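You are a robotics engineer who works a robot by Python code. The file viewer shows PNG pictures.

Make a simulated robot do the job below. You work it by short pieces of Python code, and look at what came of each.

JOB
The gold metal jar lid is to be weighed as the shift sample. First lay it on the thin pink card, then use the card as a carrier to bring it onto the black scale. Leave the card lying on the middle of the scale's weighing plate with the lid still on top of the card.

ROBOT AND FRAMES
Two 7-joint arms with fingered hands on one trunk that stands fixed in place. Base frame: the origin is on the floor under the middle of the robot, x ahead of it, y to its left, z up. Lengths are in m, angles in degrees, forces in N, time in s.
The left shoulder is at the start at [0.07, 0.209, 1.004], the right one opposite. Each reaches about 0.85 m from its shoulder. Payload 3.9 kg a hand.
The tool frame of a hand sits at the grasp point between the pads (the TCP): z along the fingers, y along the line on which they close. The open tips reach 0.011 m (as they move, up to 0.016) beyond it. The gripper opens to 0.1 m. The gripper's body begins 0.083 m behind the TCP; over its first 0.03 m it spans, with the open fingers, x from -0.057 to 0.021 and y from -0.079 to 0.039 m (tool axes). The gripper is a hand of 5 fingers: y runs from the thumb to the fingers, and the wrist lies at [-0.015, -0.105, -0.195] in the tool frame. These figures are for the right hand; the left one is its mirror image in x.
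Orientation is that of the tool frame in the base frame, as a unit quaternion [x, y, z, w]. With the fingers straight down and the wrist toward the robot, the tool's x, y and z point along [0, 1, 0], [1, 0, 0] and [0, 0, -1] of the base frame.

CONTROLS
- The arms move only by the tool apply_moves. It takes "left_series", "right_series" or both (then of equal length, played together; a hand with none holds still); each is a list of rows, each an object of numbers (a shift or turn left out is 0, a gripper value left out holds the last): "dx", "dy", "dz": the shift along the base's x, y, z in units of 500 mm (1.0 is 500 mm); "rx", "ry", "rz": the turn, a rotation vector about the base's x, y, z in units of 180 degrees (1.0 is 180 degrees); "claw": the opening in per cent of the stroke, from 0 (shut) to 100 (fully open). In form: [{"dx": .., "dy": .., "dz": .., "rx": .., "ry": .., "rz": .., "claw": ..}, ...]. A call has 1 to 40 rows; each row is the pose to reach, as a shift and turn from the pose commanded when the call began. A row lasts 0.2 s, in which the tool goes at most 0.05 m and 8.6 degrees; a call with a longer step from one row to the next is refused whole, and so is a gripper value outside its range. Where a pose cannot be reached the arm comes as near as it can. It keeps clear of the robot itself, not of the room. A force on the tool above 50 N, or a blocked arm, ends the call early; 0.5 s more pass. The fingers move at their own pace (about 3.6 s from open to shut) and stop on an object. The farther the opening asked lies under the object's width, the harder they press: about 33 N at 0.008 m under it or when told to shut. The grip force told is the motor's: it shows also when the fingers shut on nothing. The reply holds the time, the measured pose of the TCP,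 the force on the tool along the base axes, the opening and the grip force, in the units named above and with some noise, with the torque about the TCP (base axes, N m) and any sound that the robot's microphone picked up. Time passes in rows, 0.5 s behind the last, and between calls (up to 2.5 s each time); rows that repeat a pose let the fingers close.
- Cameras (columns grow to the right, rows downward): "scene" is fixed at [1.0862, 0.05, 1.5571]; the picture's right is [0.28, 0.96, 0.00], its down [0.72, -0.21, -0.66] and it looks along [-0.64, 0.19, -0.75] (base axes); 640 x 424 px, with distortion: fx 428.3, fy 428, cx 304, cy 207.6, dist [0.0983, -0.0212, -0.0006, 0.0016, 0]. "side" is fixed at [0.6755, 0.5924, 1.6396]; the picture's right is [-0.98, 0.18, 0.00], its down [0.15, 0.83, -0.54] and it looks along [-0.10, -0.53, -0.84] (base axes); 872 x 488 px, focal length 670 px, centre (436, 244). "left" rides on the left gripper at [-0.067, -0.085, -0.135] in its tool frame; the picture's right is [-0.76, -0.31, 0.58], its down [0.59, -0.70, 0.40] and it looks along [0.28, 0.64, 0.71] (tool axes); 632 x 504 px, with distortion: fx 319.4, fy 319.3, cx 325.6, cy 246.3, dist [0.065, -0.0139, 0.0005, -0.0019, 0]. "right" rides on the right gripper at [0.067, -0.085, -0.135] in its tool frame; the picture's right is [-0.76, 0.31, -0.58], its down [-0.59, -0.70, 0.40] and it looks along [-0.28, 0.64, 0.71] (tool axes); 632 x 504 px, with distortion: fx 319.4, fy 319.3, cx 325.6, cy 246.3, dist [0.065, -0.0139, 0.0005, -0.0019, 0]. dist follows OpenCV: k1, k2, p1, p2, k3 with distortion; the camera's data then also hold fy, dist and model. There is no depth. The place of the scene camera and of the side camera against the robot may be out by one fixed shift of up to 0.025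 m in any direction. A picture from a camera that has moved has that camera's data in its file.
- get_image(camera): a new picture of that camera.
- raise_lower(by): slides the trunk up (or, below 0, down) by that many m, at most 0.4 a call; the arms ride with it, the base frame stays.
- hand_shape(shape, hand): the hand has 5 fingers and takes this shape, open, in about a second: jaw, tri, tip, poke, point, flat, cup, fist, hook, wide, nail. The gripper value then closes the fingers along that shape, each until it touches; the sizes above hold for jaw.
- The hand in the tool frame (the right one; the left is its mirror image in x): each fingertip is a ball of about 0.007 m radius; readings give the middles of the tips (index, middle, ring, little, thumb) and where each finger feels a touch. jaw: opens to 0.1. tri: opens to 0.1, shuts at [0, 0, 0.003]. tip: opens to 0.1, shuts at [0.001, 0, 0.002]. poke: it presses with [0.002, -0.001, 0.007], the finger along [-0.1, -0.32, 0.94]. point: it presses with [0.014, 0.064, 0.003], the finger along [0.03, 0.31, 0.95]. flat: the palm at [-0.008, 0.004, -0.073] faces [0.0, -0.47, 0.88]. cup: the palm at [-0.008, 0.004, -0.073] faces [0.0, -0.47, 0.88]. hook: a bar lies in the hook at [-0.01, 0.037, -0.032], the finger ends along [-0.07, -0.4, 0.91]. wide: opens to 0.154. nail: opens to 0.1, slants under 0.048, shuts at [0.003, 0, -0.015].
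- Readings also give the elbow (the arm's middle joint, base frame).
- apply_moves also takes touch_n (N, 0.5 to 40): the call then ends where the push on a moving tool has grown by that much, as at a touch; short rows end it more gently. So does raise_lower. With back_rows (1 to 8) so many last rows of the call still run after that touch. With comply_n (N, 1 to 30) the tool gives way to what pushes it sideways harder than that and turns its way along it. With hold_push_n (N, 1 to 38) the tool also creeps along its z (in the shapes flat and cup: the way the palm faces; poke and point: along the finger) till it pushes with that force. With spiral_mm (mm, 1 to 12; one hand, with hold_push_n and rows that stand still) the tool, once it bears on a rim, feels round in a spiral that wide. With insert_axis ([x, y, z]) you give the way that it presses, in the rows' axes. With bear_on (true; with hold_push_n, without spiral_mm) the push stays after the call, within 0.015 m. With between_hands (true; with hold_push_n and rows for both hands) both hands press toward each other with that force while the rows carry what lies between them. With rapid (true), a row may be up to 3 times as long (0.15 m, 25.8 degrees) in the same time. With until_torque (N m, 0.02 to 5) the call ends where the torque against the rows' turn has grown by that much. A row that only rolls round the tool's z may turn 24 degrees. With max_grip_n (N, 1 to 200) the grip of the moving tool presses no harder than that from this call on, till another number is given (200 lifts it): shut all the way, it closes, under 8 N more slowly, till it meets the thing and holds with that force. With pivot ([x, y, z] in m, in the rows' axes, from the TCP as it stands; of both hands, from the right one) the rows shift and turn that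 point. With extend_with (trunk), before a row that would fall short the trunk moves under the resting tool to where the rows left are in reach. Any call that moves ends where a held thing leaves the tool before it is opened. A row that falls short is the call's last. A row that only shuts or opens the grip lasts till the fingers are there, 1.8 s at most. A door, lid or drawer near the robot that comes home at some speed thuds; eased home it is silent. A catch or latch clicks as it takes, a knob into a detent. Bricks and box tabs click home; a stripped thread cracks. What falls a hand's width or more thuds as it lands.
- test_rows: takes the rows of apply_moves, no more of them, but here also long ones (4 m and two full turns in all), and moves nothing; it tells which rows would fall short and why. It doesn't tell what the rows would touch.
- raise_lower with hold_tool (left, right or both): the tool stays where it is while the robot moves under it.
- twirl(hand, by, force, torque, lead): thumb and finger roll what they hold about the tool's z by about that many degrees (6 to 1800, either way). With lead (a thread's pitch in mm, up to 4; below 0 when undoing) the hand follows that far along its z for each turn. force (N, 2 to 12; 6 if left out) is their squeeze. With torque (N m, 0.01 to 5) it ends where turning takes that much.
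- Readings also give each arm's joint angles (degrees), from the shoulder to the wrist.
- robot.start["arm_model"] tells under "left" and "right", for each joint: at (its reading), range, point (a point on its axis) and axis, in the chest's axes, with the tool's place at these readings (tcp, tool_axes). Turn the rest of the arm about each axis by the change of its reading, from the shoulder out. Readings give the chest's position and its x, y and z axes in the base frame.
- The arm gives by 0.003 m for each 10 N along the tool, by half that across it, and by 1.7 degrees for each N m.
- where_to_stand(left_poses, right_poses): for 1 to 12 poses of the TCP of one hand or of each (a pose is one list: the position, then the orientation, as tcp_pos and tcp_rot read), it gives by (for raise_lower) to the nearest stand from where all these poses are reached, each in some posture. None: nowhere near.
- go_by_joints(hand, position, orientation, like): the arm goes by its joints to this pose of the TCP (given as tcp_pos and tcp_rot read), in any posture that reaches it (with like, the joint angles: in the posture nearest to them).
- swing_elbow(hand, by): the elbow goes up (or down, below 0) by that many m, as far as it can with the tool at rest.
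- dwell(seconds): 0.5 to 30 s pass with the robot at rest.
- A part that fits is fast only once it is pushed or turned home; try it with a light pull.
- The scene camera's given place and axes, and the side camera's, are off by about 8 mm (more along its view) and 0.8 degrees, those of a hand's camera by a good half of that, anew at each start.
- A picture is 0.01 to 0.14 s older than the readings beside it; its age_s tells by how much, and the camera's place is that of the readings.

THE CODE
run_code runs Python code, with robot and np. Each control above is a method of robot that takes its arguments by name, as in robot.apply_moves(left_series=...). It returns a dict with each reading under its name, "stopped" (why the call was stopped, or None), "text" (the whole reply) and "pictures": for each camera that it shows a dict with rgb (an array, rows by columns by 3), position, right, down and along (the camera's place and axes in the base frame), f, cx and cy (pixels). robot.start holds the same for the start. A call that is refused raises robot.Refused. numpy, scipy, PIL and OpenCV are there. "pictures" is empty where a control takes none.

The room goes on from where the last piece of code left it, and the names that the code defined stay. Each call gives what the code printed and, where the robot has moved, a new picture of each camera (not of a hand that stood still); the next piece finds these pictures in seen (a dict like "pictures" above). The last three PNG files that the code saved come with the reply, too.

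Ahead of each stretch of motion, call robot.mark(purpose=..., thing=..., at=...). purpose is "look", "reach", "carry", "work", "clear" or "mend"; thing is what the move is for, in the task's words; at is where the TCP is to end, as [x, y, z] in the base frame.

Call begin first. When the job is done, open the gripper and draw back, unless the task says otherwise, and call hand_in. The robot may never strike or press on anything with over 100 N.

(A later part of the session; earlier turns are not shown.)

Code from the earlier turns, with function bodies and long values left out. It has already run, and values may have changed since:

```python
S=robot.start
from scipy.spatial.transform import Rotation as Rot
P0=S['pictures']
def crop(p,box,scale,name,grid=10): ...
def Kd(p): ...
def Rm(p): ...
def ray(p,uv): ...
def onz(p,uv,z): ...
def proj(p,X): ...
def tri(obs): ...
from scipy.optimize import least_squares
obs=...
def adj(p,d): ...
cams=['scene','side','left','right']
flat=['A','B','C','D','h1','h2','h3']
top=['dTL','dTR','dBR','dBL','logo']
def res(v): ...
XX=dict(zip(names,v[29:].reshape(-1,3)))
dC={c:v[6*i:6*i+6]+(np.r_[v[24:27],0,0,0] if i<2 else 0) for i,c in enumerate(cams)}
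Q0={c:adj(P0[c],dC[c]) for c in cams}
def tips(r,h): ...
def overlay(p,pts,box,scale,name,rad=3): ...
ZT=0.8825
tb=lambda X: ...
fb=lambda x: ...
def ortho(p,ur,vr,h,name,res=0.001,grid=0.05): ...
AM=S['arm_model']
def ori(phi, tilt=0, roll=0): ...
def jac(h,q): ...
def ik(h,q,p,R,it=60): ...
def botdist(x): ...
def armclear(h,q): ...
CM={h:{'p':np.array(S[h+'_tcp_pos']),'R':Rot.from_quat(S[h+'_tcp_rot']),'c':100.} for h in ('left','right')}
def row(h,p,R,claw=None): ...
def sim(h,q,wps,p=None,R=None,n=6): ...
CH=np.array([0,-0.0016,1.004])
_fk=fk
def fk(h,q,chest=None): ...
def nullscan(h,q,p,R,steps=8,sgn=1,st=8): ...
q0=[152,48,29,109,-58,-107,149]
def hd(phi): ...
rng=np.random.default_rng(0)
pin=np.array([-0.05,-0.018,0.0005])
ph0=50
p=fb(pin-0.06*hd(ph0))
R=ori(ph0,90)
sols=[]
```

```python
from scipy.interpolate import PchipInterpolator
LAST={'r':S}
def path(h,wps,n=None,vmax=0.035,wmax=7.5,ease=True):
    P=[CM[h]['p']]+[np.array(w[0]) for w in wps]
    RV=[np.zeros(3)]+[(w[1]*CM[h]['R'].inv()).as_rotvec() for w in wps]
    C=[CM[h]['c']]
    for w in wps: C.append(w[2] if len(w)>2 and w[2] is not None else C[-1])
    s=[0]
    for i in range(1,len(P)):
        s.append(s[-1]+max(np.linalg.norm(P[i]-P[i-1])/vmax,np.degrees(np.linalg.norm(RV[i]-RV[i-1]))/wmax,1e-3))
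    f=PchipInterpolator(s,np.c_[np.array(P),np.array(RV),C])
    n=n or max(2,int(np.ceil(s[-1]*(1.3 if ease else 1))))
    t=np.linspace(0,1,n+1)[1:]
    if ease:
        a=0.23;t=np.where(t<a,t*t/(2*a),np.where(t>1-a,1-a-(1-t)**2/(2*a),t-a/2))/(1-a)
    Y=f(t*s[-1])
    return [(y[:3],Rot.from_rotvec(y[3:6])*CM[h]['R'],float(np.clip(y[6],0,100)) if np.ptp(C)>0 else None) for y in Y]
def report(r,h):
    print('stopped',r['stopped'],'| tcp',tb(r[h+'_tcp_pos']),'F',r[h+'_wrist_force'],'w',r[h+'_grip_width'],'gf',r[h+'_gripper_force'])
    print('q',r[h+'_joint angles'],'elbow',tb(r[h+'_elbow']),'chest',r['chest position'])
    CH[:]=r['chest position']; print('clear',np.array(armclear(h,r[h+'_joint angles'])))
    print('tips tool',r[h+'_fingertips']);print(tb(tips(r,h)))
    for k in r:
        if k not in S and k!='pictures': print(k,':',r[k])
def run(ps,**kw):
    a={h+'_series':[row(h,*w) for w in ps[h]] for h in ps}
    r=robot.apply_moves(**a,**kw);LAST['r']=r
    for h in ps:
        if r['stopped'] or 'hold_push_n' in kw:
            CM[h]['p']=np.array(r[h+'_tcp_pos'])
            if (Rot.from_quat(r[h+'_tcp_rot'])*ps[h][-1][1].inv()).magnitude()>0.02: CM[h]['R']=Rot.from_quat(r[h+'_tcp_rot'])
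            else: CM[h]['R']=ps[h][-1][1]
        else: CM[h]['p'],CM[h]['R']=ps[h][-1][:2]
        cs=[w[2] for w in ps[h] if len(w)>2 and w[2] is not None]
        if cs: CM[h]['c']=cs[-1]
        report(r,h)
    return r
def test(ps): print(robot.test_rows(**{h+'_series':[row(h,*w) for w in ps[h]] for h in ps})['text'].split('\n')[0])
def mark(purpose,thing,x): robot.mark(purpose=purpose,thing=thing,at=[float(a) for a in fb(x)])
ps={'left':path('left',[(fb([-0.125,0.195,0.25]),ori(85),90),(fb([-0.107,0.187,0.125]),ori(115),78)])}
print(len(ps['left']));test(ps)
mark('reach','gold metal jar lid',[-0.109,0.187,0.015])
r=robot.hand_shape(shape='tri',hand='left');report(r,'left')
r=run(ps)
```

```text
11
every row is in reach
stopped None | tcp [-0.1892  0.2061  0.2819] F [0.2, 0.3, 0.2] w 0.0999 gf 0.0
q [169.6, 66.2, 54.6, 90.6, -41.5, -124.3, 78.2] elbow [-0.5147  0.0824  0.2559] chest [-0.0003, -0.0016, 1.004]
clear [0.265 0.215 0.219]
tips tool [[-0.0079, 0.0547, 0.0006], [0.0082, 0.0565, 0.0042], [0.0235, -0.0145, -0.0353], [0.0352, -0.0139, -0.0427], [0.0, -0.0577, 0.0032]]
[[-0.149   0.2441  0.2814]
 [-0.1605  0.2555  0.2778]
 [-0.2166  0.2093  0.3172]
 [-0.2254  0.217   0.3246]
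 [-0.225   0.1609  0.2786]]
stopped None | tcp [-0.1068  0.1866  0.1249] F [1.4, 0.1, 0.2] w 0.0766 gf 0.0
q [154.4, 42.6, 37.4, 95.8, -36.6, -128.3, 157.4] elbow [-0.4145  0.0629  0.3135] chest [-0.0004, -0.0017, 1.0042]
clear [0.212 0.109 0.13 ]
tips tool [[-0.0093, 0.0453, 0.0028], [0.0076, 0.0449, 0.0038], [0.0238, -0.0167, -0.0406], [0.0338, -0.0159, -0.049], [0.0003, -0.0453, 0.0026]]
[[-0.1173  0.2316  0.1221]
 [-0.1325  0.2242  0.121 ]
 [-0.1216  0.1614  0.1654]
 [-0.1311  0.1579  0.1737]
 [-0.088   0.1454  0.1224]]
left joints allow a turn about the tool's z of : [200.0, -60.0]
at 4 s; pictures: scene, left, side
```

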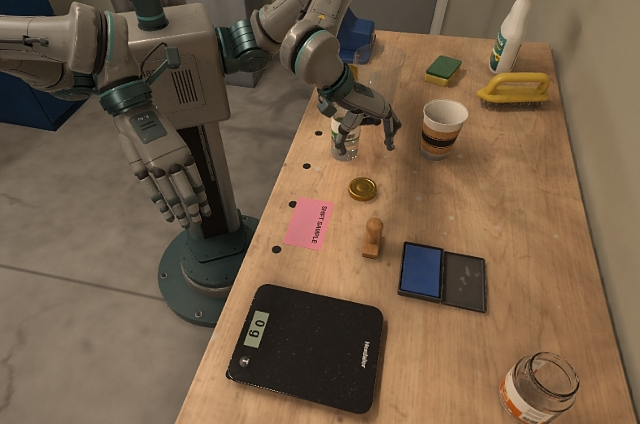

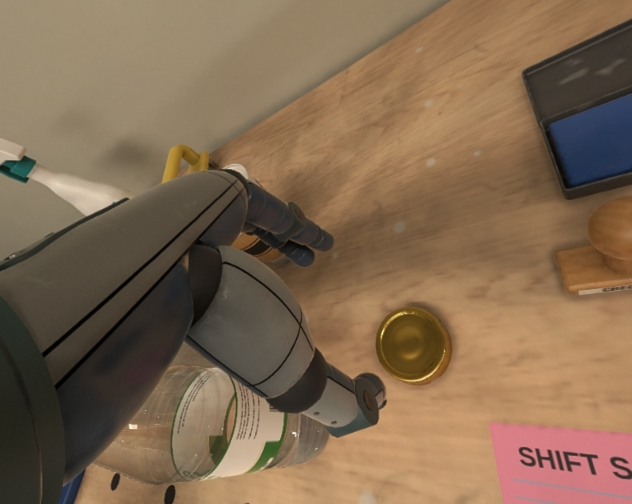

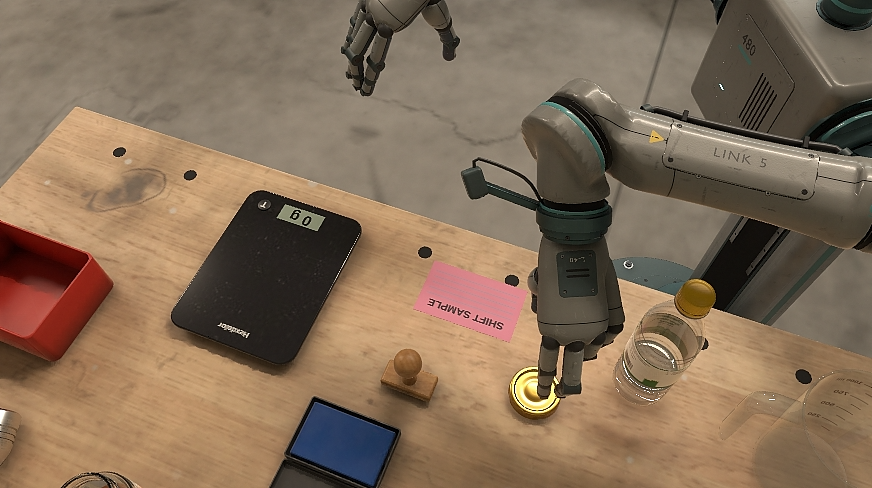

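```python
P1=dict(seen);r1=r
def handcam(p,c):
    # carry the mount correction found at the start along with the hand
    R0=Rm(P0[c]);R1=Rm(p);T=R1@R0.T
    return adj(p,np.r_[T@dC[c][:3],T@dC[c][3:]])
def fix(P): return {c:(handcam(p,c) if c in('left','right') else adj(p,dC[c])) for c,p in P.items()}
Q1=fix(P1)
def circ(c,rad,h,n=36): return [fb([c[0]+rad*np.cos(t),c[1]+rad*np.sin(t),h]) for t in np.linspace(0,2*np.pi,n,endpoint=False)]
L=np.array([-0.1091,0.1872])
pts=circ(L,0.0295,0)+circ(L,0.0295,0.011)+[XX['C'],XX['D']]+list(tips(r1,'left'))
overlay(Q1['left'],pts,(280,220,540,460),4,'a.png',2)
overlay(Q0['side'],pts[:72],(495,355,575,430),10,'b.png',2)
overlay(Q0['scene'],pts[:72],(338,168,388,210),16,'c.png',2)
```

```text
at 4 s; pictures: a.png, b.png, c.png
```

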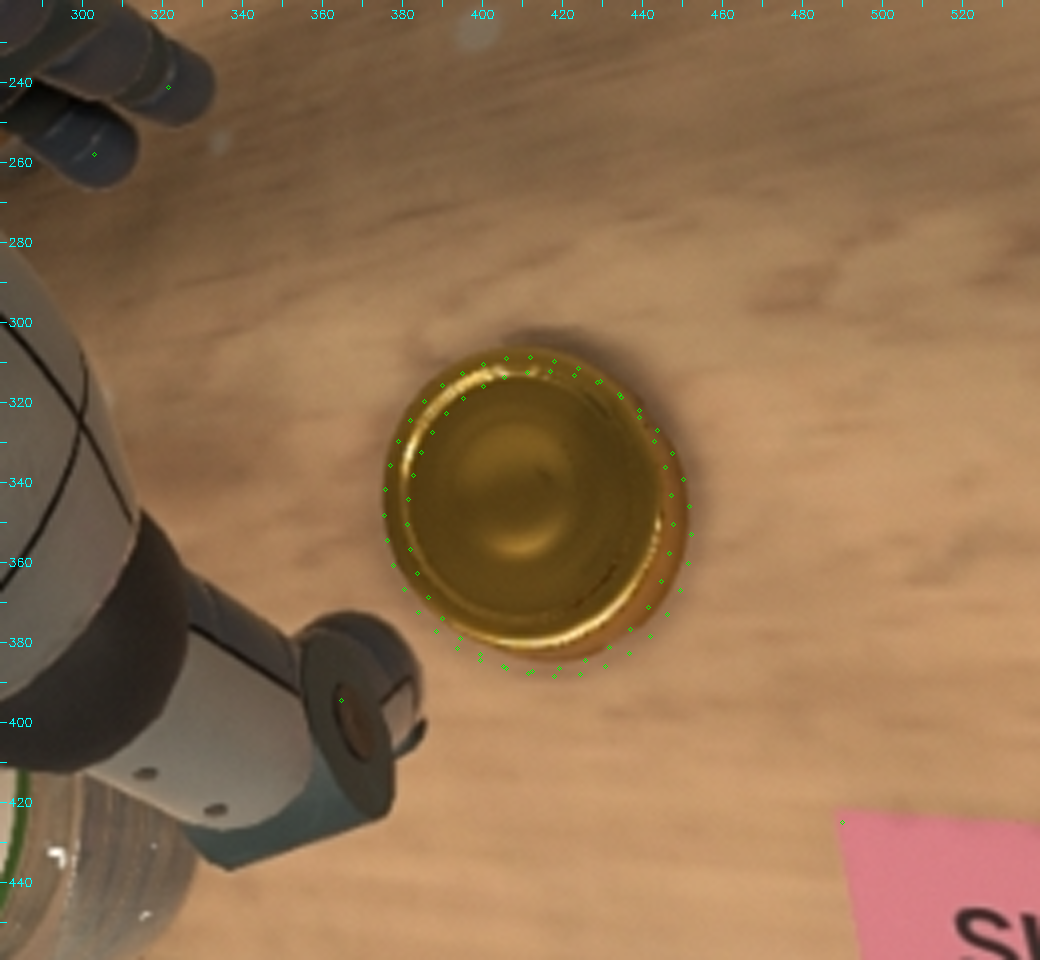

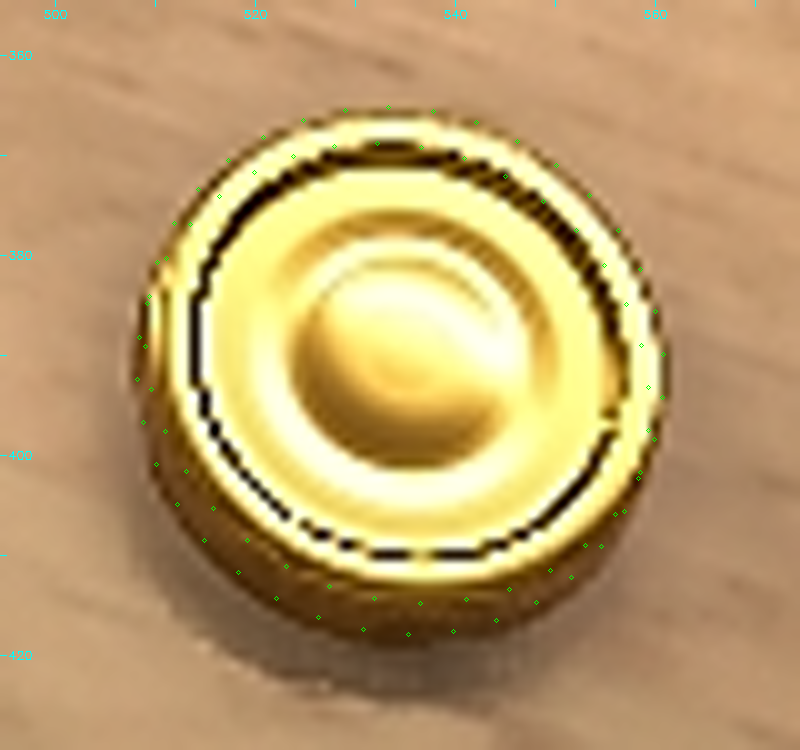

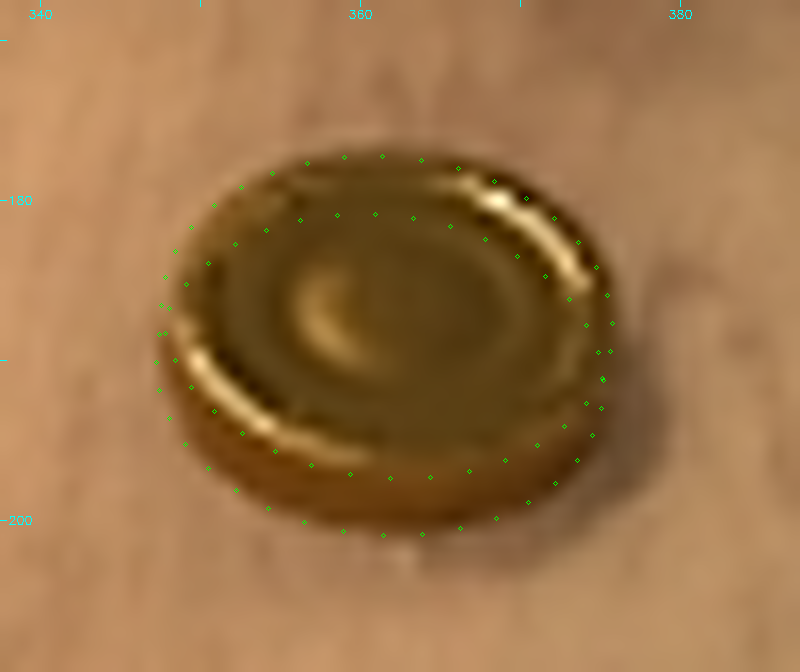

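```python
VW={c:(c,P0[c]) for c in cams}; VW['l1']=('left',P1['left'])
obs['C']['l1']=(487.8,421.5); obs['lid']['l1']=(409.3,342.5)
obs['sp1']={'l1':(398.5,226.5),'scene':(417.3,197.6),'left':(414.5,289)}
obs['sp2']={'l1':(366.5,499),'scene':(317,168.7),'side':(595,327.5)}
known=[('l1',tips(r1,'left')[0],(323,241)),('l1',tips(r1,'left')[1],(303.7,256.5)),('side',tips(S,'right')[4],(448.3,54))]
flat+=['sp1','sp2']
def bundle():
    global dC,XX
    names=list(obs)
    X0=np.array([tri([(VW[c][1],uv) for c,uv in obs[k].items()])[0] for k in names])
    def res(v,show=False):
        global dC
        d=v[:24].reshape(4,6); sh=v[24:27]; zt,zs=v[27:29]; X=v[29:].reshape(-1,3); r=[]
        dC={c:d[i]+(np.r_[sh,0,0,0] if i<2 else 0) for i,c in enumerate(cams)}
        Q={k:fix({c:p})[c] for k,(c,p) in VW.items()}
        for j,k in enumerate(names):
            for c,uv in obs[k].items():
                e=proj(Q[c],X[j])[0]-uv; r+=list(e/0.6)
                if show and np.abs(e).max()>1.3: print('res',k,c,e)
            if k in flat: r.append((X[j,2]-zt)/0.0005)
            if k in top: r.append((X[j,2]-zs)/0.0005)
        for c,x,uv in known:
            e=proj(Q[c],x)[0]-uv; r+=list(e/1.5)
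            if show: print('known',c,e)
        for i in range(4):
            s=1 if i<2 else 0.55
            r+=list(d[i,:3]/(0.006*s))+list(d[i,3:]/np.radians(0.55*s))
        r+=list(sh/0.012)
        if ZK: r.append((zt-ZK[0])/0.0005)
        return np.array(r)
    sol=least_squares(res,np.r_[np.zeros(27),0.88,0.9,X0.ravel()],loss='soft_l1',f_scale=2)
    v=sol.x;res(v,True);print(sol.cost,v[27:29],v[27:29]-ZT)
    XX=dict(zip(names,v[29:].reshape(-1,3)))
    for k in XX: print(k,tb(XX[k]))
ZK=[]
bundle()
q=r1['left_joint angles']
print('no swing');sim('left',q,[(fb([-0.109,0.188,0.011]),ori(115))])
nullscan('left',q,CM['left']['p'],CM['left']['R'],5,1,14)
print('cap',tb(tri([(fix(P0)['scene'],(349.5,69)),(fix(P0)['left'],(494,454)),(fix(P1)['side'],(697,294))])[0]))
```

```text
known l1 [-0.0755 -1.0912]
known l1 [ 0.7876 -0.1929]
known side [ 0.0146 -0.0273]
16.20102364175941 [0.8808 0.8991] [-0.0017  0.0166]
A [ 0.0623  0.061  -0.0017]
B [-0.065   0.0623 -0.0017]
C [-0.0644  0.1368 -0.0017]
D [ 0.0628  0.1368 -0.0017]
h1 [ 0.0785  0.0537 -0.0017]
h2 [-0.0411  0.0543 -0.0018]
h3 [-0.1607  0.0548 -0.0017]
lid [-0.1104  0.1881  0.0087]
ball [0.0292 0.2282 0.0595]
dTL [0.2179 0.0841 0.0167]
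dTR [0.2787 0.0842 0.0167]
dBR [0.2787 0.0595 0.0165]
dBL [0.2179 0.0594 0.0165]
T [0.3028 0.0718 0.0188]
logo [0.2484 0.2478 0.0166]
sp1 [-0.1161  0.3054 -0.0016]
sp2 [-0.1572  0.0824 -0.0016]
no swing
[-0.109  0.188  0.011] [ 145.   49.   36.  105.  -52. -117.  162.] 0.0 elbow [-0.409  0.089  0.274] [0.185 0.032 0.099]
    [ 154.   43.   37.   96.  -37. -129.  157.] 0.0 elbow [-0.413  0.06   0.314] [0.211 0.109 0.13 ]
    [ 159.   38.   30.   96.  -36. -120.  152.] 0.0 elbow [-0.411  0.041  0.333] [0.225 0.12  0.13 ]
    [ 162.   32.   23.   96.  -35. -112.  146.] 0.0 elbow [-0.406  0.018  0.352] [0.238 0.129 0.13 ]
    [ 165.   26.   16.   96.  -32. -105.  140.] 0.0 elbow [-0.398 -0.007  0.369] [0.252 0.138 0.13 ]
    [167.  19.  10.  96. -29. -97. 133.] 0.0 elbow [-0.386 -0.035  0.382] [0.264 0.146 0.13 ]
cap [-0.2214  0.1294  0.2113]
at 4 s; pictures: none, as the robot has not moved
```

```python
mark('reach','gold metal jar lid',[-0.110,0.188,0.010])
r=robot.swing_elbow(hand='left',by=0.075);report(r,'left')
L=np.array([-0.1102,0.1881])
q=sim('left',r['left_joint angles'],[(fb([*L,0.05]),ori(115)),(fb([*L,0.009]),ori(115))])
if min(armclear('left',q))>0.07:
    r=run({'left':path('left',[(fb([*L,0.045]),ori(115))],vmax=0.022)})
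    sim('left',r['left_joint angles'],[(fb([*L,0.009]),ori(115))])
```

```text
stopped None | tcp [-0.1065  0.1862  0.1247] F [0.3, -0.1, 0.2] w 0.0771 gf 0.0
q [167.1, 16.1, 8.2, 95.8, -27.2, -94.6, 131.0] elbow [-0.3827 -0.0452  0.3855] chest [-0.0003, -0.0011, 1.0042]
clear [0.269 0.149 0.13 ]
tips tool [[-0.0093, 0.0453, 0.0028], [0.0082, 0.0466, 0.0046], [0.0238, -0.0167, -0.0406], [0.0337, -0.0167, -0.048], [-0.0002, -0.0475, 0.0035]]
[[-0.1171  0.2312  0.1219]
 [-0.1335  0.225   0.12  ]
 [-0.1213  0.161   0.1652]
 [-0.1303  0.1569  0.1726]
 [-0.0864  0.1431  0.1213]]
[-0.1102  0.1881  0.05  ] [163.  17.   7. 103. -36. -84. 136.] 0.0 elbow [-0.369 -0.029  0.377] [0.251 0.104 0.103]
[-0.1102  0.1881  0.009 ] [159.  17.   6. 106. -40. -79. 138.] 0.0001 elbow [-0.355 -0.02   0.369] [0.236 0.087 0.098]
stopped None | tcp [-0.1101  0.1893  0.0467] F [0.6, -0.5, -0.5] w 0.0771 gf 0.1
q [162.5, 16.9, 6.2, 103.6, -36.1, -83.1, 135.4] elbow [-0.368  -0.0275  0.3758] chest [-0.0004, -0.0008, 1.0056]
clear [0.251 0.103 0.102]
tips tool [[-0.0093, 0.0453, 0.0028], [0.0082, 0.0466, 0.0046], [0.0238, -0.0167, -0.0406], [0.0337, -0.0167, -0.048], [-0.0002, -0.0475, 0.0035]]
[[-0.1206  0.2343  0.0439]
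 [-0.137   0.2281  0.042 ]
 [-0.1249  0.1641  0.0872]
 [-0.1339  0.1599  0.0945]
 [-0.0899  0.1463  0.0433]]
left joints allow a turn about the tool's z of : [360.0, -60.0]
[-0.1102  0.1881  0.009 ] [159.  17.   6. 106. -40. -78. 138.] 0.0001 elbow [-0.353 -0.022  0.371] [0.237 0.088 0.098]
at 6 s; pictures: scene, left, side
```

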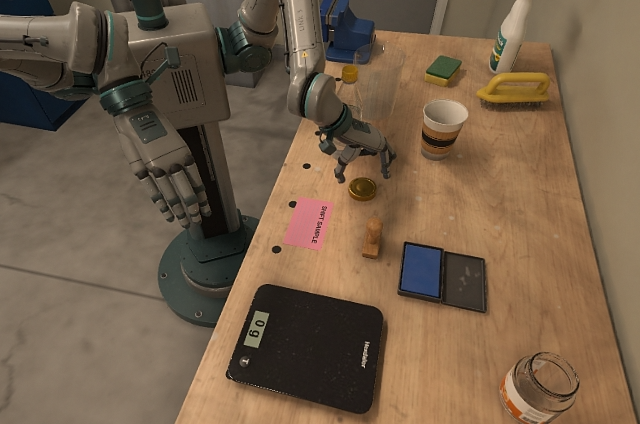

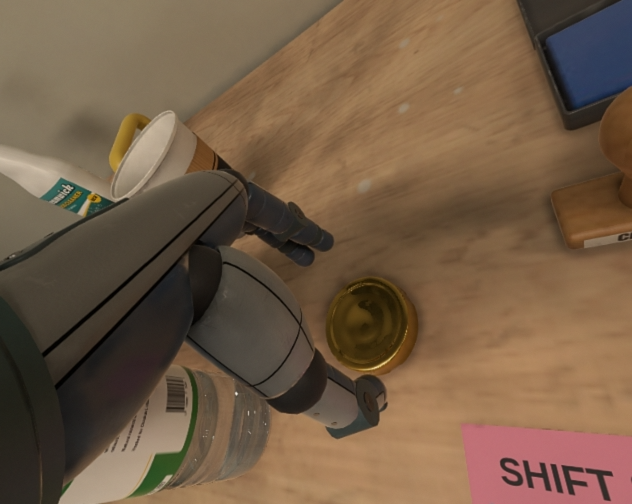

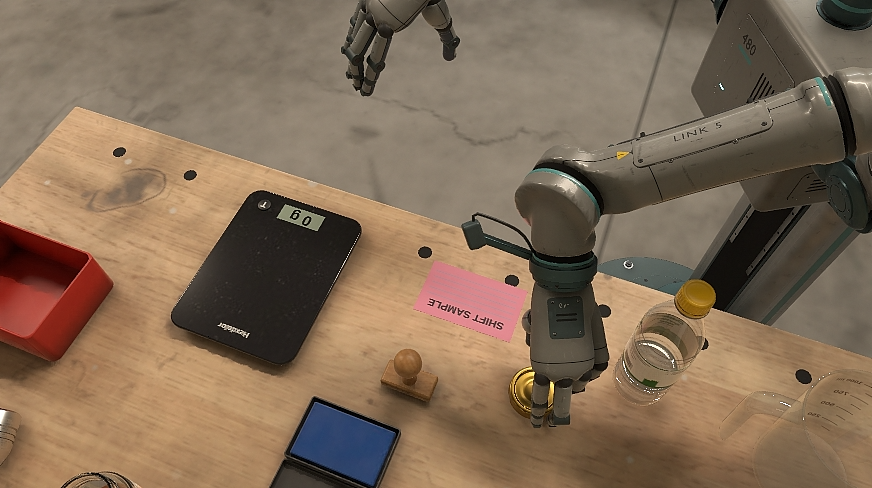

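```python
P2=dict(seen);r2=r;Q2=fix(P2)
overlay(Q2['left'],circ(L,0.0297,-0.0017)+circ(L,0.0297,0.010)+[XX['C']]+list(tips(r2,'left')),(280,220,500,450),4,'a.png',2)
R=ori(115)
r=run({'left':[(fb([*L,h]),R,None) for h in (0.035,0.025,0.018,0.015,0.013,0.0115,0.010,0.0085,0.007,0.0055,0.004)]},touch_n=2.5)
print(r['text'])
```

```text
stopped stopped in row 10 (left hand): the force on the tool changed by as much as was asked; the commanded pose now lies on the row's line, as far along as the tool got | tcp [-0.1101  0.1893  0.0092] F [0.0, -0.7, 0.3] w 0.0775 gf 0.2
q [159.3, 16.7, 5.5, 105.9, -40.0, -78.1, 137.8] elbow [-0.3549 -0.0224  0.3681] chest [-0.0001, -0.0002, 1.0033]
clear [0.237 0.087 0.097]
tips tool [[-0.0093, 0.0453, 0.0028], [0.0082, 0.0466, 0.0046], [0.0238, -0.0167, -0.0406], [0.0337, -0.0167, -0.048], [-0.0002, -0.0475, 0.0035]]
[[-0.1206  0.2343  0.0063]
 [-0.137   0.2281  0.0044]
 [-0.125   0.1642  0.0497]
 [-0.134   0.16    0.0571]
 [-0.0899  0.1463  0.0059]]
left_touch : [None, None, None, None, [-0.0039, -0.0513, 0.0118]]
left joints allow a turn about the tool's z of : [360.0, -70.0]
stopped in row 10 (left hand) : the force on the tool changed by as much as was asked; the commanded pose now lies on the row's line, as far along as the tool got
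clock: 9.3
left_tcp_pos: [0.5144, 0.3425, 0.8917]
left_tcp_rot: [0.056, 0.998, -0.002, 0.003]
left_wrist_force: [0.0, -0.7, 0.3]
left_torque: [-0.01, -0.03, 0.02]
left_grip_width: 0.0775
left_gripper_force: 0.2
left_shape: tri
left_fingertips: [[-0.0093, 0.0453, 0.0028], [0.0082, 0.0466, 0.0046], [0.0238, -0.0167, -0.0406], [0.0337, -0.0167, -0.048], [-0.0002, -0.0475, 0.0035]]
left_touch: [-, -, -, -, [-0.0039, -0.0513, 0.0118]]
left_joint angles: [159.3, 16.7, 5.5, 105.9, -40.0, -78.1, 137.8]
left_elbow: [0.1953, 0.2884, 1.2506]
right_tcp_pos: [0.6022, -0.0002, 1.0791]
right_tcp_rot: [0.571, 0.821, 0.0, 0.001]
right_wrist_force: [-0.3, -0.5, -0.3]
right_torque: [0.04, 0.0, 0.01]
right_grip_width: 0.0999
right_gripper_force: 0.1
right_shape: jaw
right_fingertips: [[0.0067, 0.0552, 0.0007], [-0.0114, 0.0563, 0.0041], [-0.028, 0.0568, -0.0001], [-0.0433, 0.0526, -0.0204], [0.0001, -0.0579, 0.0035]]
right_joint angles: [135.3, 20.1, 69.3, 72.8, 90.1, 80.1, -172.5]
right_elbow: [0.275, -0.2831, 1.1963]
left joints allow a turn about the tool's z of: [360.0, -70.0]
trunk travel left (down, up): [-0.645, 0.195]
chest position: [-0.0001, -0.0002, 1.0033]
chest axes: [[1.0, 0.0, 0.0001], [0.0, 1.0, 0.0], [-0.0001, 0.0, 1.0]]
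stopped in row 10 (left hand): the force on the tool changed by as much as was asked; the commanded pose now lies on the row's line, as far along as the tool got
at 9 s; pictures: scene, left, side, a.png
```

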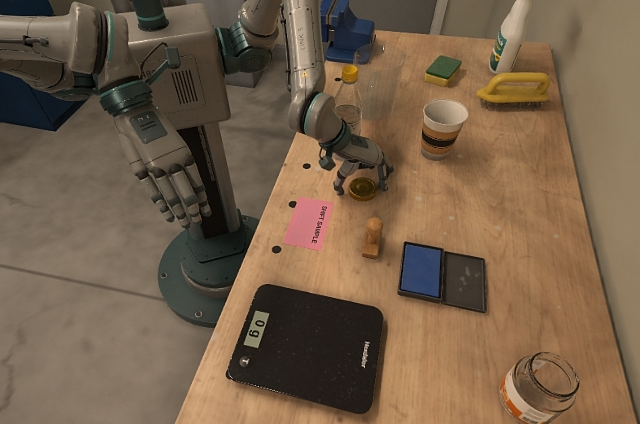

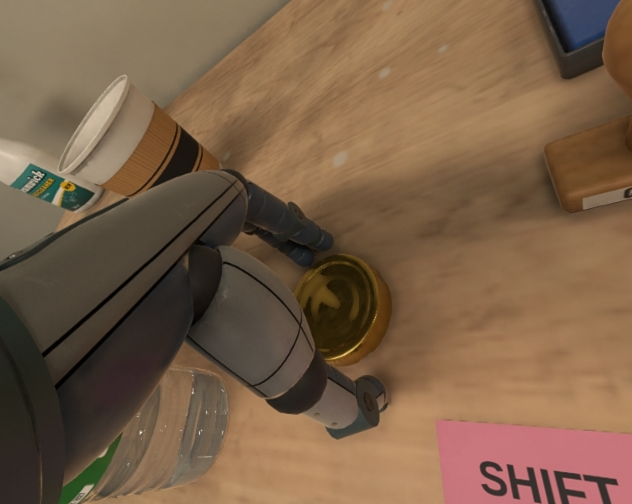

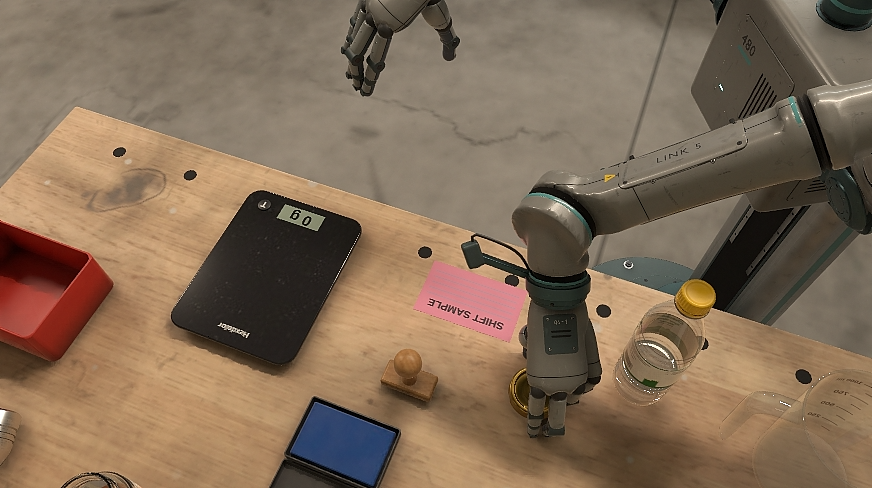

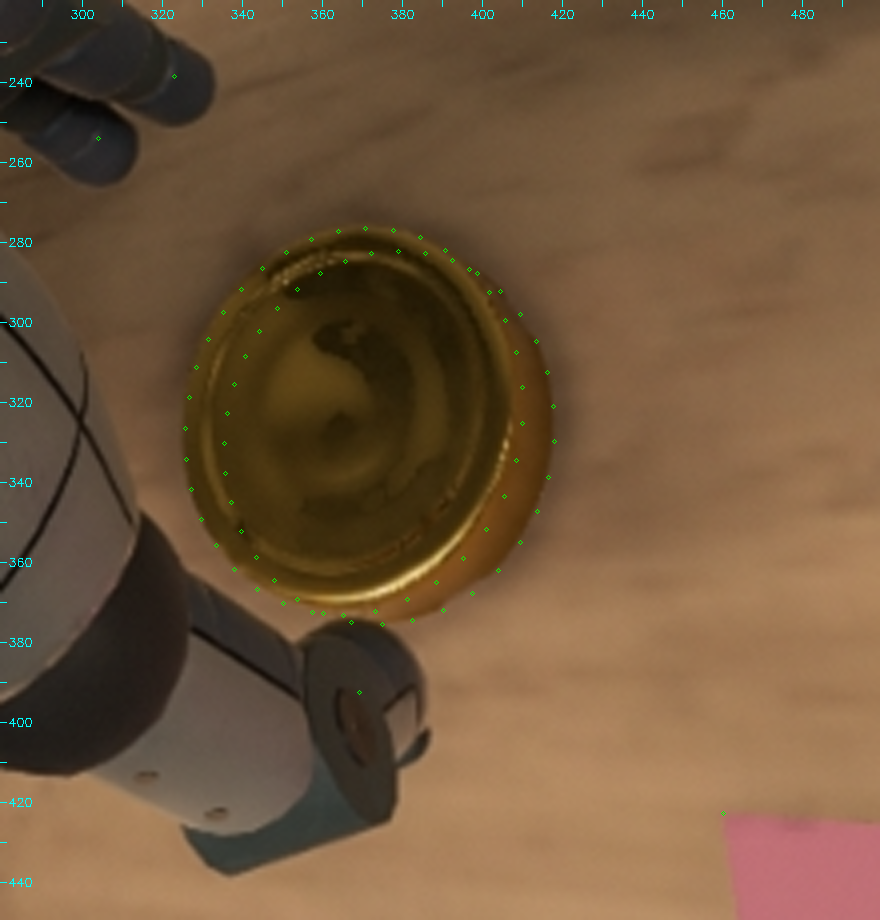

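```python
P3=dict(seen);r3=r
CM['left']['p']=fb([*L,0.0092]);CM['left']['R']=R
p=fb([*L,0.0098])
r=run({'left':[(p,R,66),(p,R,45),(p,R,45)]},max_grip_n=8)
Q=fix(r['pictures']) if r['pictures'] else None
```

```text
stopped None | tcp [-0.111   0.1892  0.01  ] F [0.4, -0.5, 0.8] w 0.0559 gf 7.7
q [159.4, 16.6, 5.5, 106.0, -39.9, -78.2, 137.8] elbow [-0.3529 -0.0225  0.3705] chest [0.0, -0.0002, 1.0033]
clear [0.238 0.087 0.097]
tips tool [[-0.0092, 0.0352, 0.004], [0.009, 0.033, 0.0042], [0.023, -0.0194, -0.0499], [0.0307, -0.0185, -0.0597], [-0.0008, -0.0373, 0.0031]]
[[-0.1174  0.225   0.006 ]
 [-0.133   0.2153  0.0057]
 [-0.1241  0.1618  0.0598]
 [-0.1315  0.1594  0.0695]
 [-0.0946  0.1556  0.007 ]]
left_mean force : [0.2, 0.08, 0.07]
left_touch : [[-0.0072, 0.0296, 0.0018], [0.0067, 0.0282, 0.0024], None, None, [-0.0024, -0.031, 0.0031]]
right_mean force : [-0.14, -0.25, 0.03]
left joints allow a turn about the tool's z of : [360.0, -70.0]
at 12 s; pictures: scene, left, side
```

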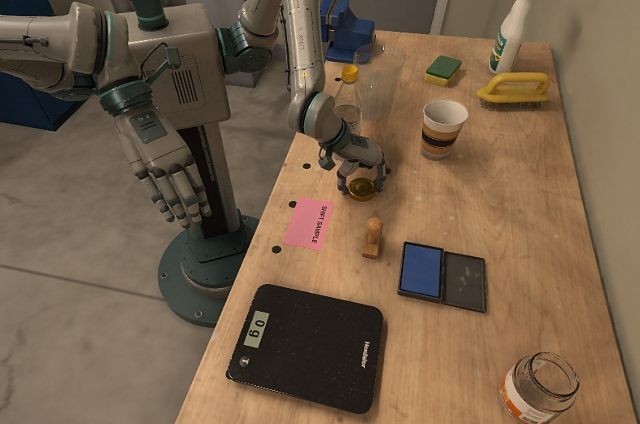

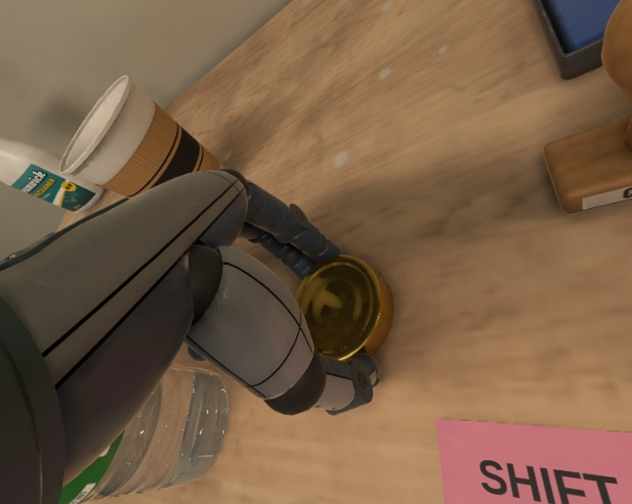

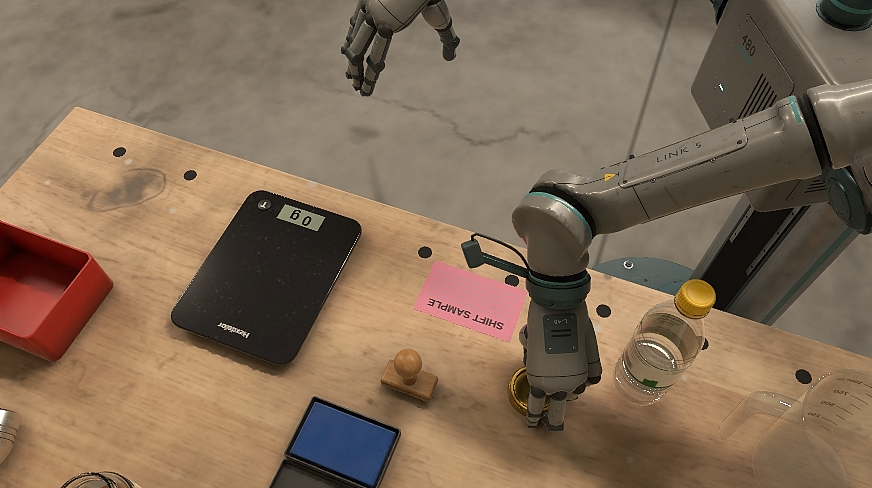

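```python
VW['l2']=('left',P2['left']);obs['C']['l2']=(460.2,423.0);obs['sp1']['l2']=(363.5,186.5)
VW['l3']=('left',P3['left']);obs['C']['l3']=(436,420);obs['sp1']['l3']=(339.5,158.5)
ZK=[0.8803];bundle()
HT=ZK[0]-ZT
cardc=tb(np.mean([XX[k] for k in 'ABCD'],0))
lid_t=np.array([-0.0032,-0.0006,0])
R2=ori(90)
tgt=tb(fb([cardc[0]+0.018,cardc[1]+0.0005,0])-R2.apply(lid_t))[:2]
print(cardc,tgt)
wps=[(fb([-0.105,0.184,0.028]),ori(114)),(fb([-0.045,0.142,0.042]),ori(102)),(fb([*tgt,0.024]),R2)]
q=sim('left',r['left_joint angles'],wps)
ps={'left':path('left',wps,vmax=0.022)};test(ps)
mark('carry','gold metal jar lid',[*tgt,0.011])
r=run(ps)
```

```text
known l1 [ 0.2889 -1.3505]
known l1 [ 1.1694 -0.5106]
known side [0.1184 0.3832]
19.31150334562412 [0.8802 0.8986] [-0.0023  0.0161]
A [ 0.0626  0.0605 -0.0023]
B [-0.065   0.0616 -0.0023]
C [-0.0643  0.1363 -0.0023]
D [ 0.0631  0.1363 -0.0022]
h1 [ 0.0789  0.0532 -0.0023]
h2 [-0.041   0.0537 -0.0023]
h3 [-0.1609  0.0542 -0.0023]
lid [-0.1105  0.1877  0.0082]
ball [0.0294 0.228  0.0591]
dTL [0.2184 0.0837 0.0161]
dTR [0.2793 0.0837 0.0162]
dBR [0.2793 0.059  0.016 ]
dBL [0.2184 0.0589 0.016 ]
T [0.3035 0.0713 0.0182]
logo [0.249  0.2477 0.016 ]
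sp1 [-0.1163  0.3051 -0.0022]
sp2 [-0.1574  0.0817 -0.0022]
[-0.0009  0.0987 -0.0023] [0.0139 0.0998]
[-0.105  0.184  0.028] [161.  16.   7. 105. -38. -81. 136.] 0.0 elbow [-0.358 -0.028  0.373] [0.239 0.09  0.099]
[-0.045  0.142  0.042] [158.  14.  15. 101. -38. -81. 131.] 0.0002 elbow [-0.34  -0.036  0.372] [0.24  0.107 0.112]
[0.0139 0.0998 0.024 ] [152.  10.  22.  98. -42. -76. 127.] 0.0 elbow [-0.307 -0.039  0.36 ] [0.223 0.146 0.167]
every row is in reach
stopped None | tcp [0.0125 0.1001 0.0226] F [0.0, 0.2, -0.2] w 0.0559 gf 8.0
q [152.1, 10.4, 22.4, 98.3, -42.3, -76.0, 126.9] elbow [-0.3061 -0.0399  0.3605] chest [0.0, -0.0001, 1.003]
clear [0.223 0.166 0.212]
tips tool [[-0.0092, 0.0352, 0.004], [0.009, 0.033, 0.0042], [0.0232, -0.0198, -0.0553], [0.0324, -0.017, -0.0616], [-0.001, -0.0353, 0.0037]]
[[ 0.0218  0.1353  0.0185]
 [ 0.0036  0.1332  0.0183]
 [-0.0106  0.0806  0.078 ]
 [-0.0197  0.0834  0.0844]
 [ 0.0134  0.0648  0.019 ]]
left_touch : [[-0.0072, 0.0283, 0.0015], [0.0066, 0.029, 0.003], None, None, [-0.0018, -0.0309, 0.0032]]
left joints allow a turn about the tool's z of : [210.0, -60.0]
at 14 s; pictures: scene, left, side
```

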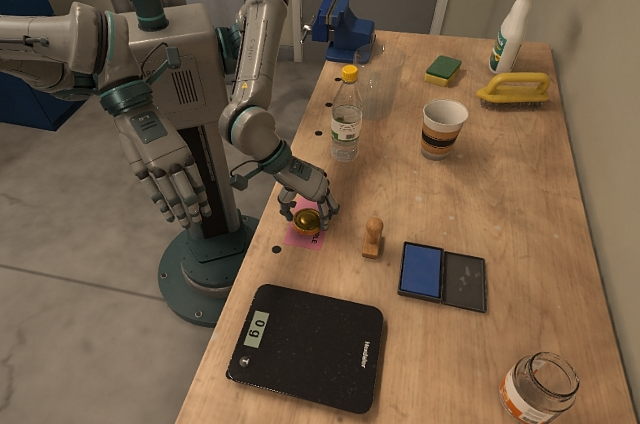

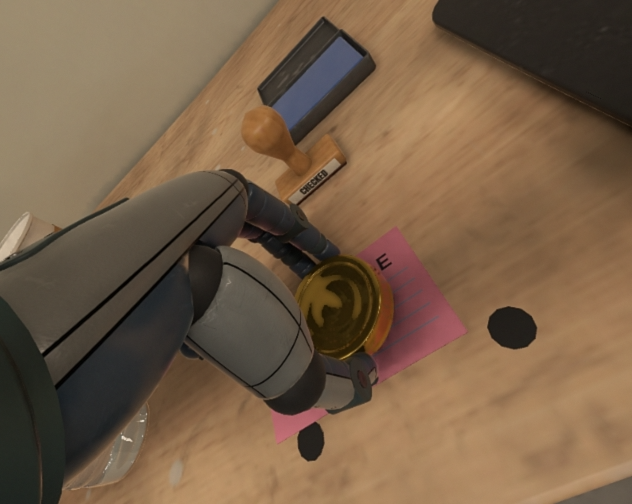

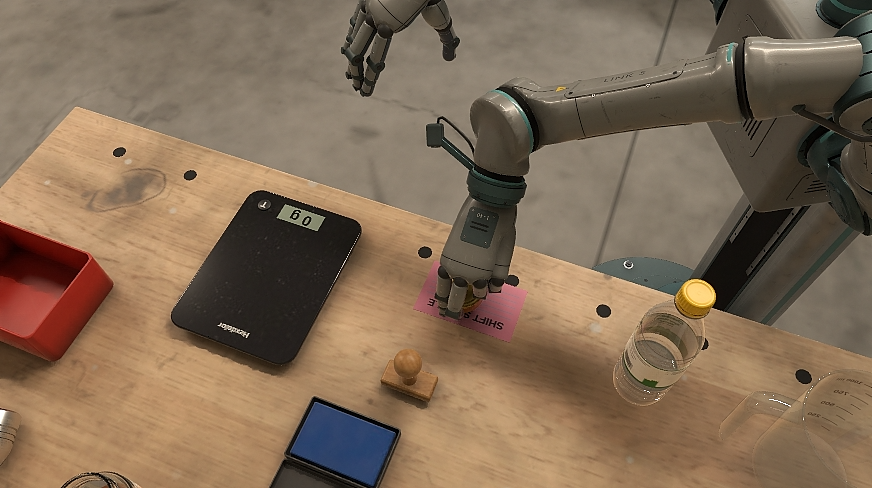

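```python
P4=dict(seen);r4=r;Q4=fix(P4)
lc=tb(np.array(r['left_tcp_pos'])+R2.apply(lid_t))
overlay(Q4['left'],circ(lc,0.0297,lc[2]-0.0122)+circ(lc,0.0297,lc[2]-0.001)+[XX[k] for k in ('A','B','C','D','h1','h2')],(250,210,550,470),4,'a.png',2)
for uv in ((468,331),(398,227),(277,443)): print(tb(onz(Q4['left'],uv,ZK[0])))
```

```text
[ 0.0625  0.0612 -0.0022]
[ 0.0629  0.1354 -0.0022]
[-0.0652  0.0615 -0.0022]
at 14 s; pictures: a.png
```

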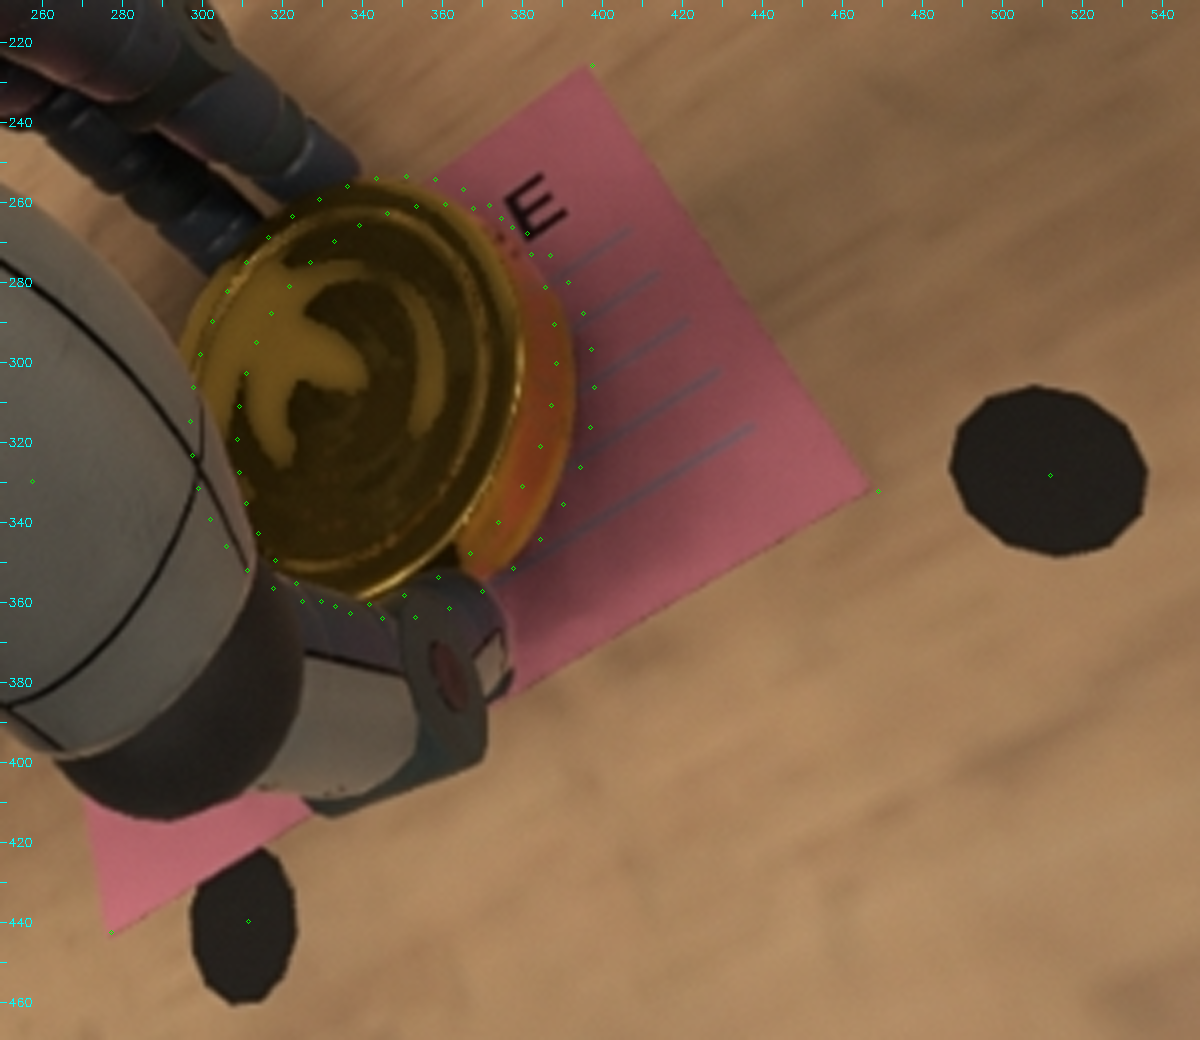

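```python
tgt=np.array([0.0172,0.0995])
r=run({'left':[(fb([*tgt,h]),R2,None) for h in (0.019,0.015,0.013,0.012,0.011,0.010,0.009,0.008,0.007)]},touch_n=2.0)
```

```text
stopped stopped in row 7 (left hand): the force on the tool changed by as much as was asked; the commanded pose now lies on the row's line, as far along as the tool got | tcp [0.0173 0.0989 0.0096] F [0.5, -0.1, 0.9] w 0.056 gf 7.9
q [150.5, 9.5, 21.9, 97.9, -43.2, -74.3, 127.5] elbow [-0.2985 -0.04    0.3569] chest [-0.0001, -0.0002, 1.003]
clear [0.218 0.164 0.215]
tips tool [[-0.0092, 0.0352, 0.004], [0.0093, 0.0334, 0.0039], [0.0232, -0.0198, -0.0553], [0.0324, -0.017, -0.0616], [0.0008, -0.037, 0.0032]]
[[ 0.0266  0.1341  0.0055]
 [ 0.0081  0.1323  0.0056]
 [-0.0058  0.0794  0.065 ]
 [-0.015   0.0822  0.0714]
 [ 0.0163  0.0619  0.0065]]
left_touch : [[-0.0074, 0.029, 0.0002], [0.0077, 0.0284, 0.0037], None, None, [-0.0008, -0.0313, 0.0034]]
left joints allow a turn about the tool's z of : [210.0, -60.0]
stopped in row 7 (left hand) : the force on the tool changed by as much as was asked; the commanded pose now lies on the row's line, as far along as the tool got
at 16 s; pictures: scene, left, side
```

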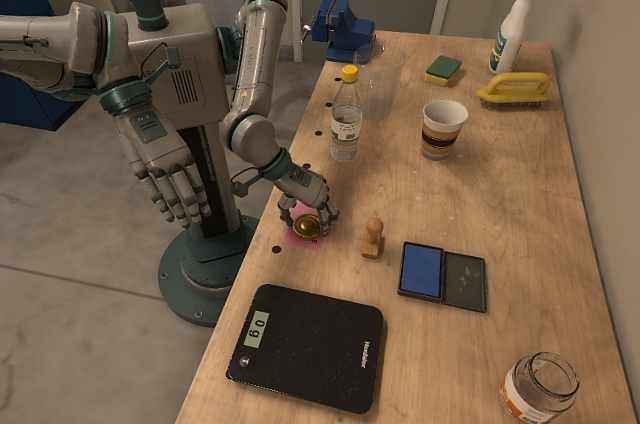

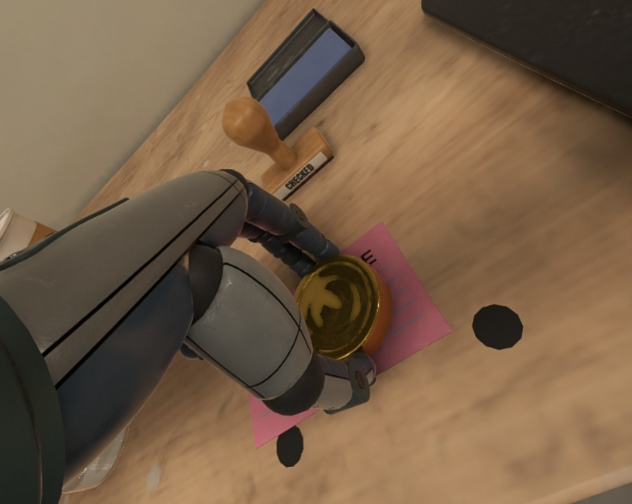

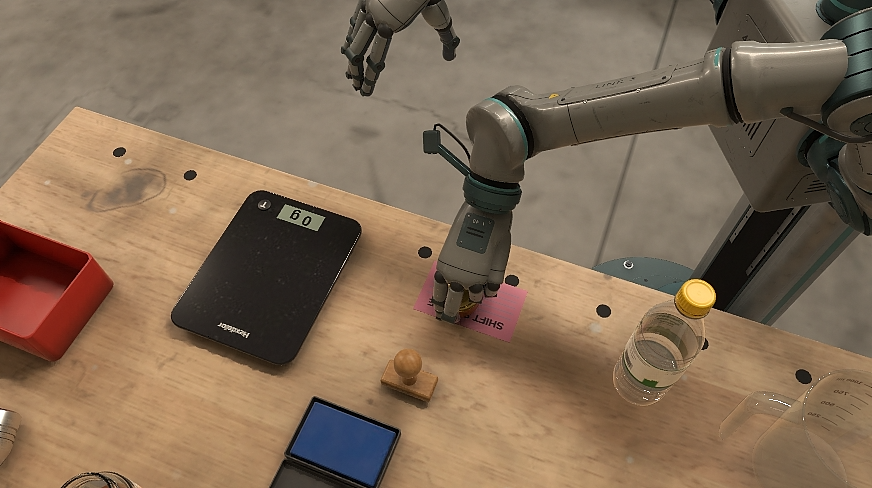

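```python
CM['left']['p']=fb([*tgt,0.0098]);CM['left']['R']=R2
mark('clear','gold metal jar lid',[*tgt,0.04])
p=fb([*tgt,0.0106])
ps=[(p,R2,64),(p,R2,70),(fb([*tgt,0.014]),R2,70),(fb([*tgt,0.022]),R2,70),(fb([*tgt,0.032]),R2,70),
    (fb([0.010,0.102,0.043]),ori(86,3),70),(fb([-0.005,0.108,0.05]),ori(80,7),70),(fb([-0.02,0.113,0.052]),ori(74,11),70),(fb([-0.028,0.116,0.05]),ori(70,14),70)]
test({'left':ps})
r=run({'left':ps})
mark('reach','thin pink card',[-0.031,0.117,0.005])
r=robot.hand_shape(shape='poke',hand='left');report(r,'left')
```

```text
every row is in reach
stopped None | tcp [-0.0283  0.1164  0.0515] F [0.6, -0.3, -0.1] w 0.0708 gf 0.0
q [167.5, 17.0, 17.1, 120.1, -72.3, -61.4, 124.8] elbow [-0.3839 -0.0449  0.3869] chest [0.0001, -0.0004, 1.0035]
clear [0.27  0.153 0.148]
tips tool [[-0.0091, 0.0424, 0.0044], [0.009, 0.0418, 0.0037], [0.023, -0.0164, -0.0399], [0.0328, -0.0163, -0.0492], [0.0001, -0.0442, 0.0036]]
[[-0.0054  0.153   0.0575]
 [-0.0226  0.1584  0.058 ]
 [-0.0588  0.1003  0.0862]
 [-0.0688  0.1017  0.0952]
 [-0.0428  0.0769  0.0373]]
left joints allow a turn about the tool's z of : [330.0, -80.0]
stopped None | tcp [-0.0285  0.1164  0.0516] F [1.0, 1.5, 0.3] w 0.0 gf 0.1
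q [167.4, 17.0, 17.1, 120.0, -72.2, -61.5, 124.8] elbow [-0.3839 -0.0449  0.3869] chest [0.0, -0.0002, 1.0035]
clear [0.27  0.152 0.148]
tips tool [[-0.0022, 0.0081, 0.0023], [0.0087, -0.0105, -0.0299], [0.0253, -0.013, -0.0323], [0.035, -0.0128, -0.0417], [-0.0109, 0.0004, -0.0365]]
[[-0.0235  0.1236  0.0513]
 [-0.0427  0.1031  0.0781]
 [-0.0593  0.1059  0.0797]
 [-0.0692  0.1073  0.0889]
 [-0.0212  0.1048  0.0872]]
at 21 s; pictures: scene, left, side
```

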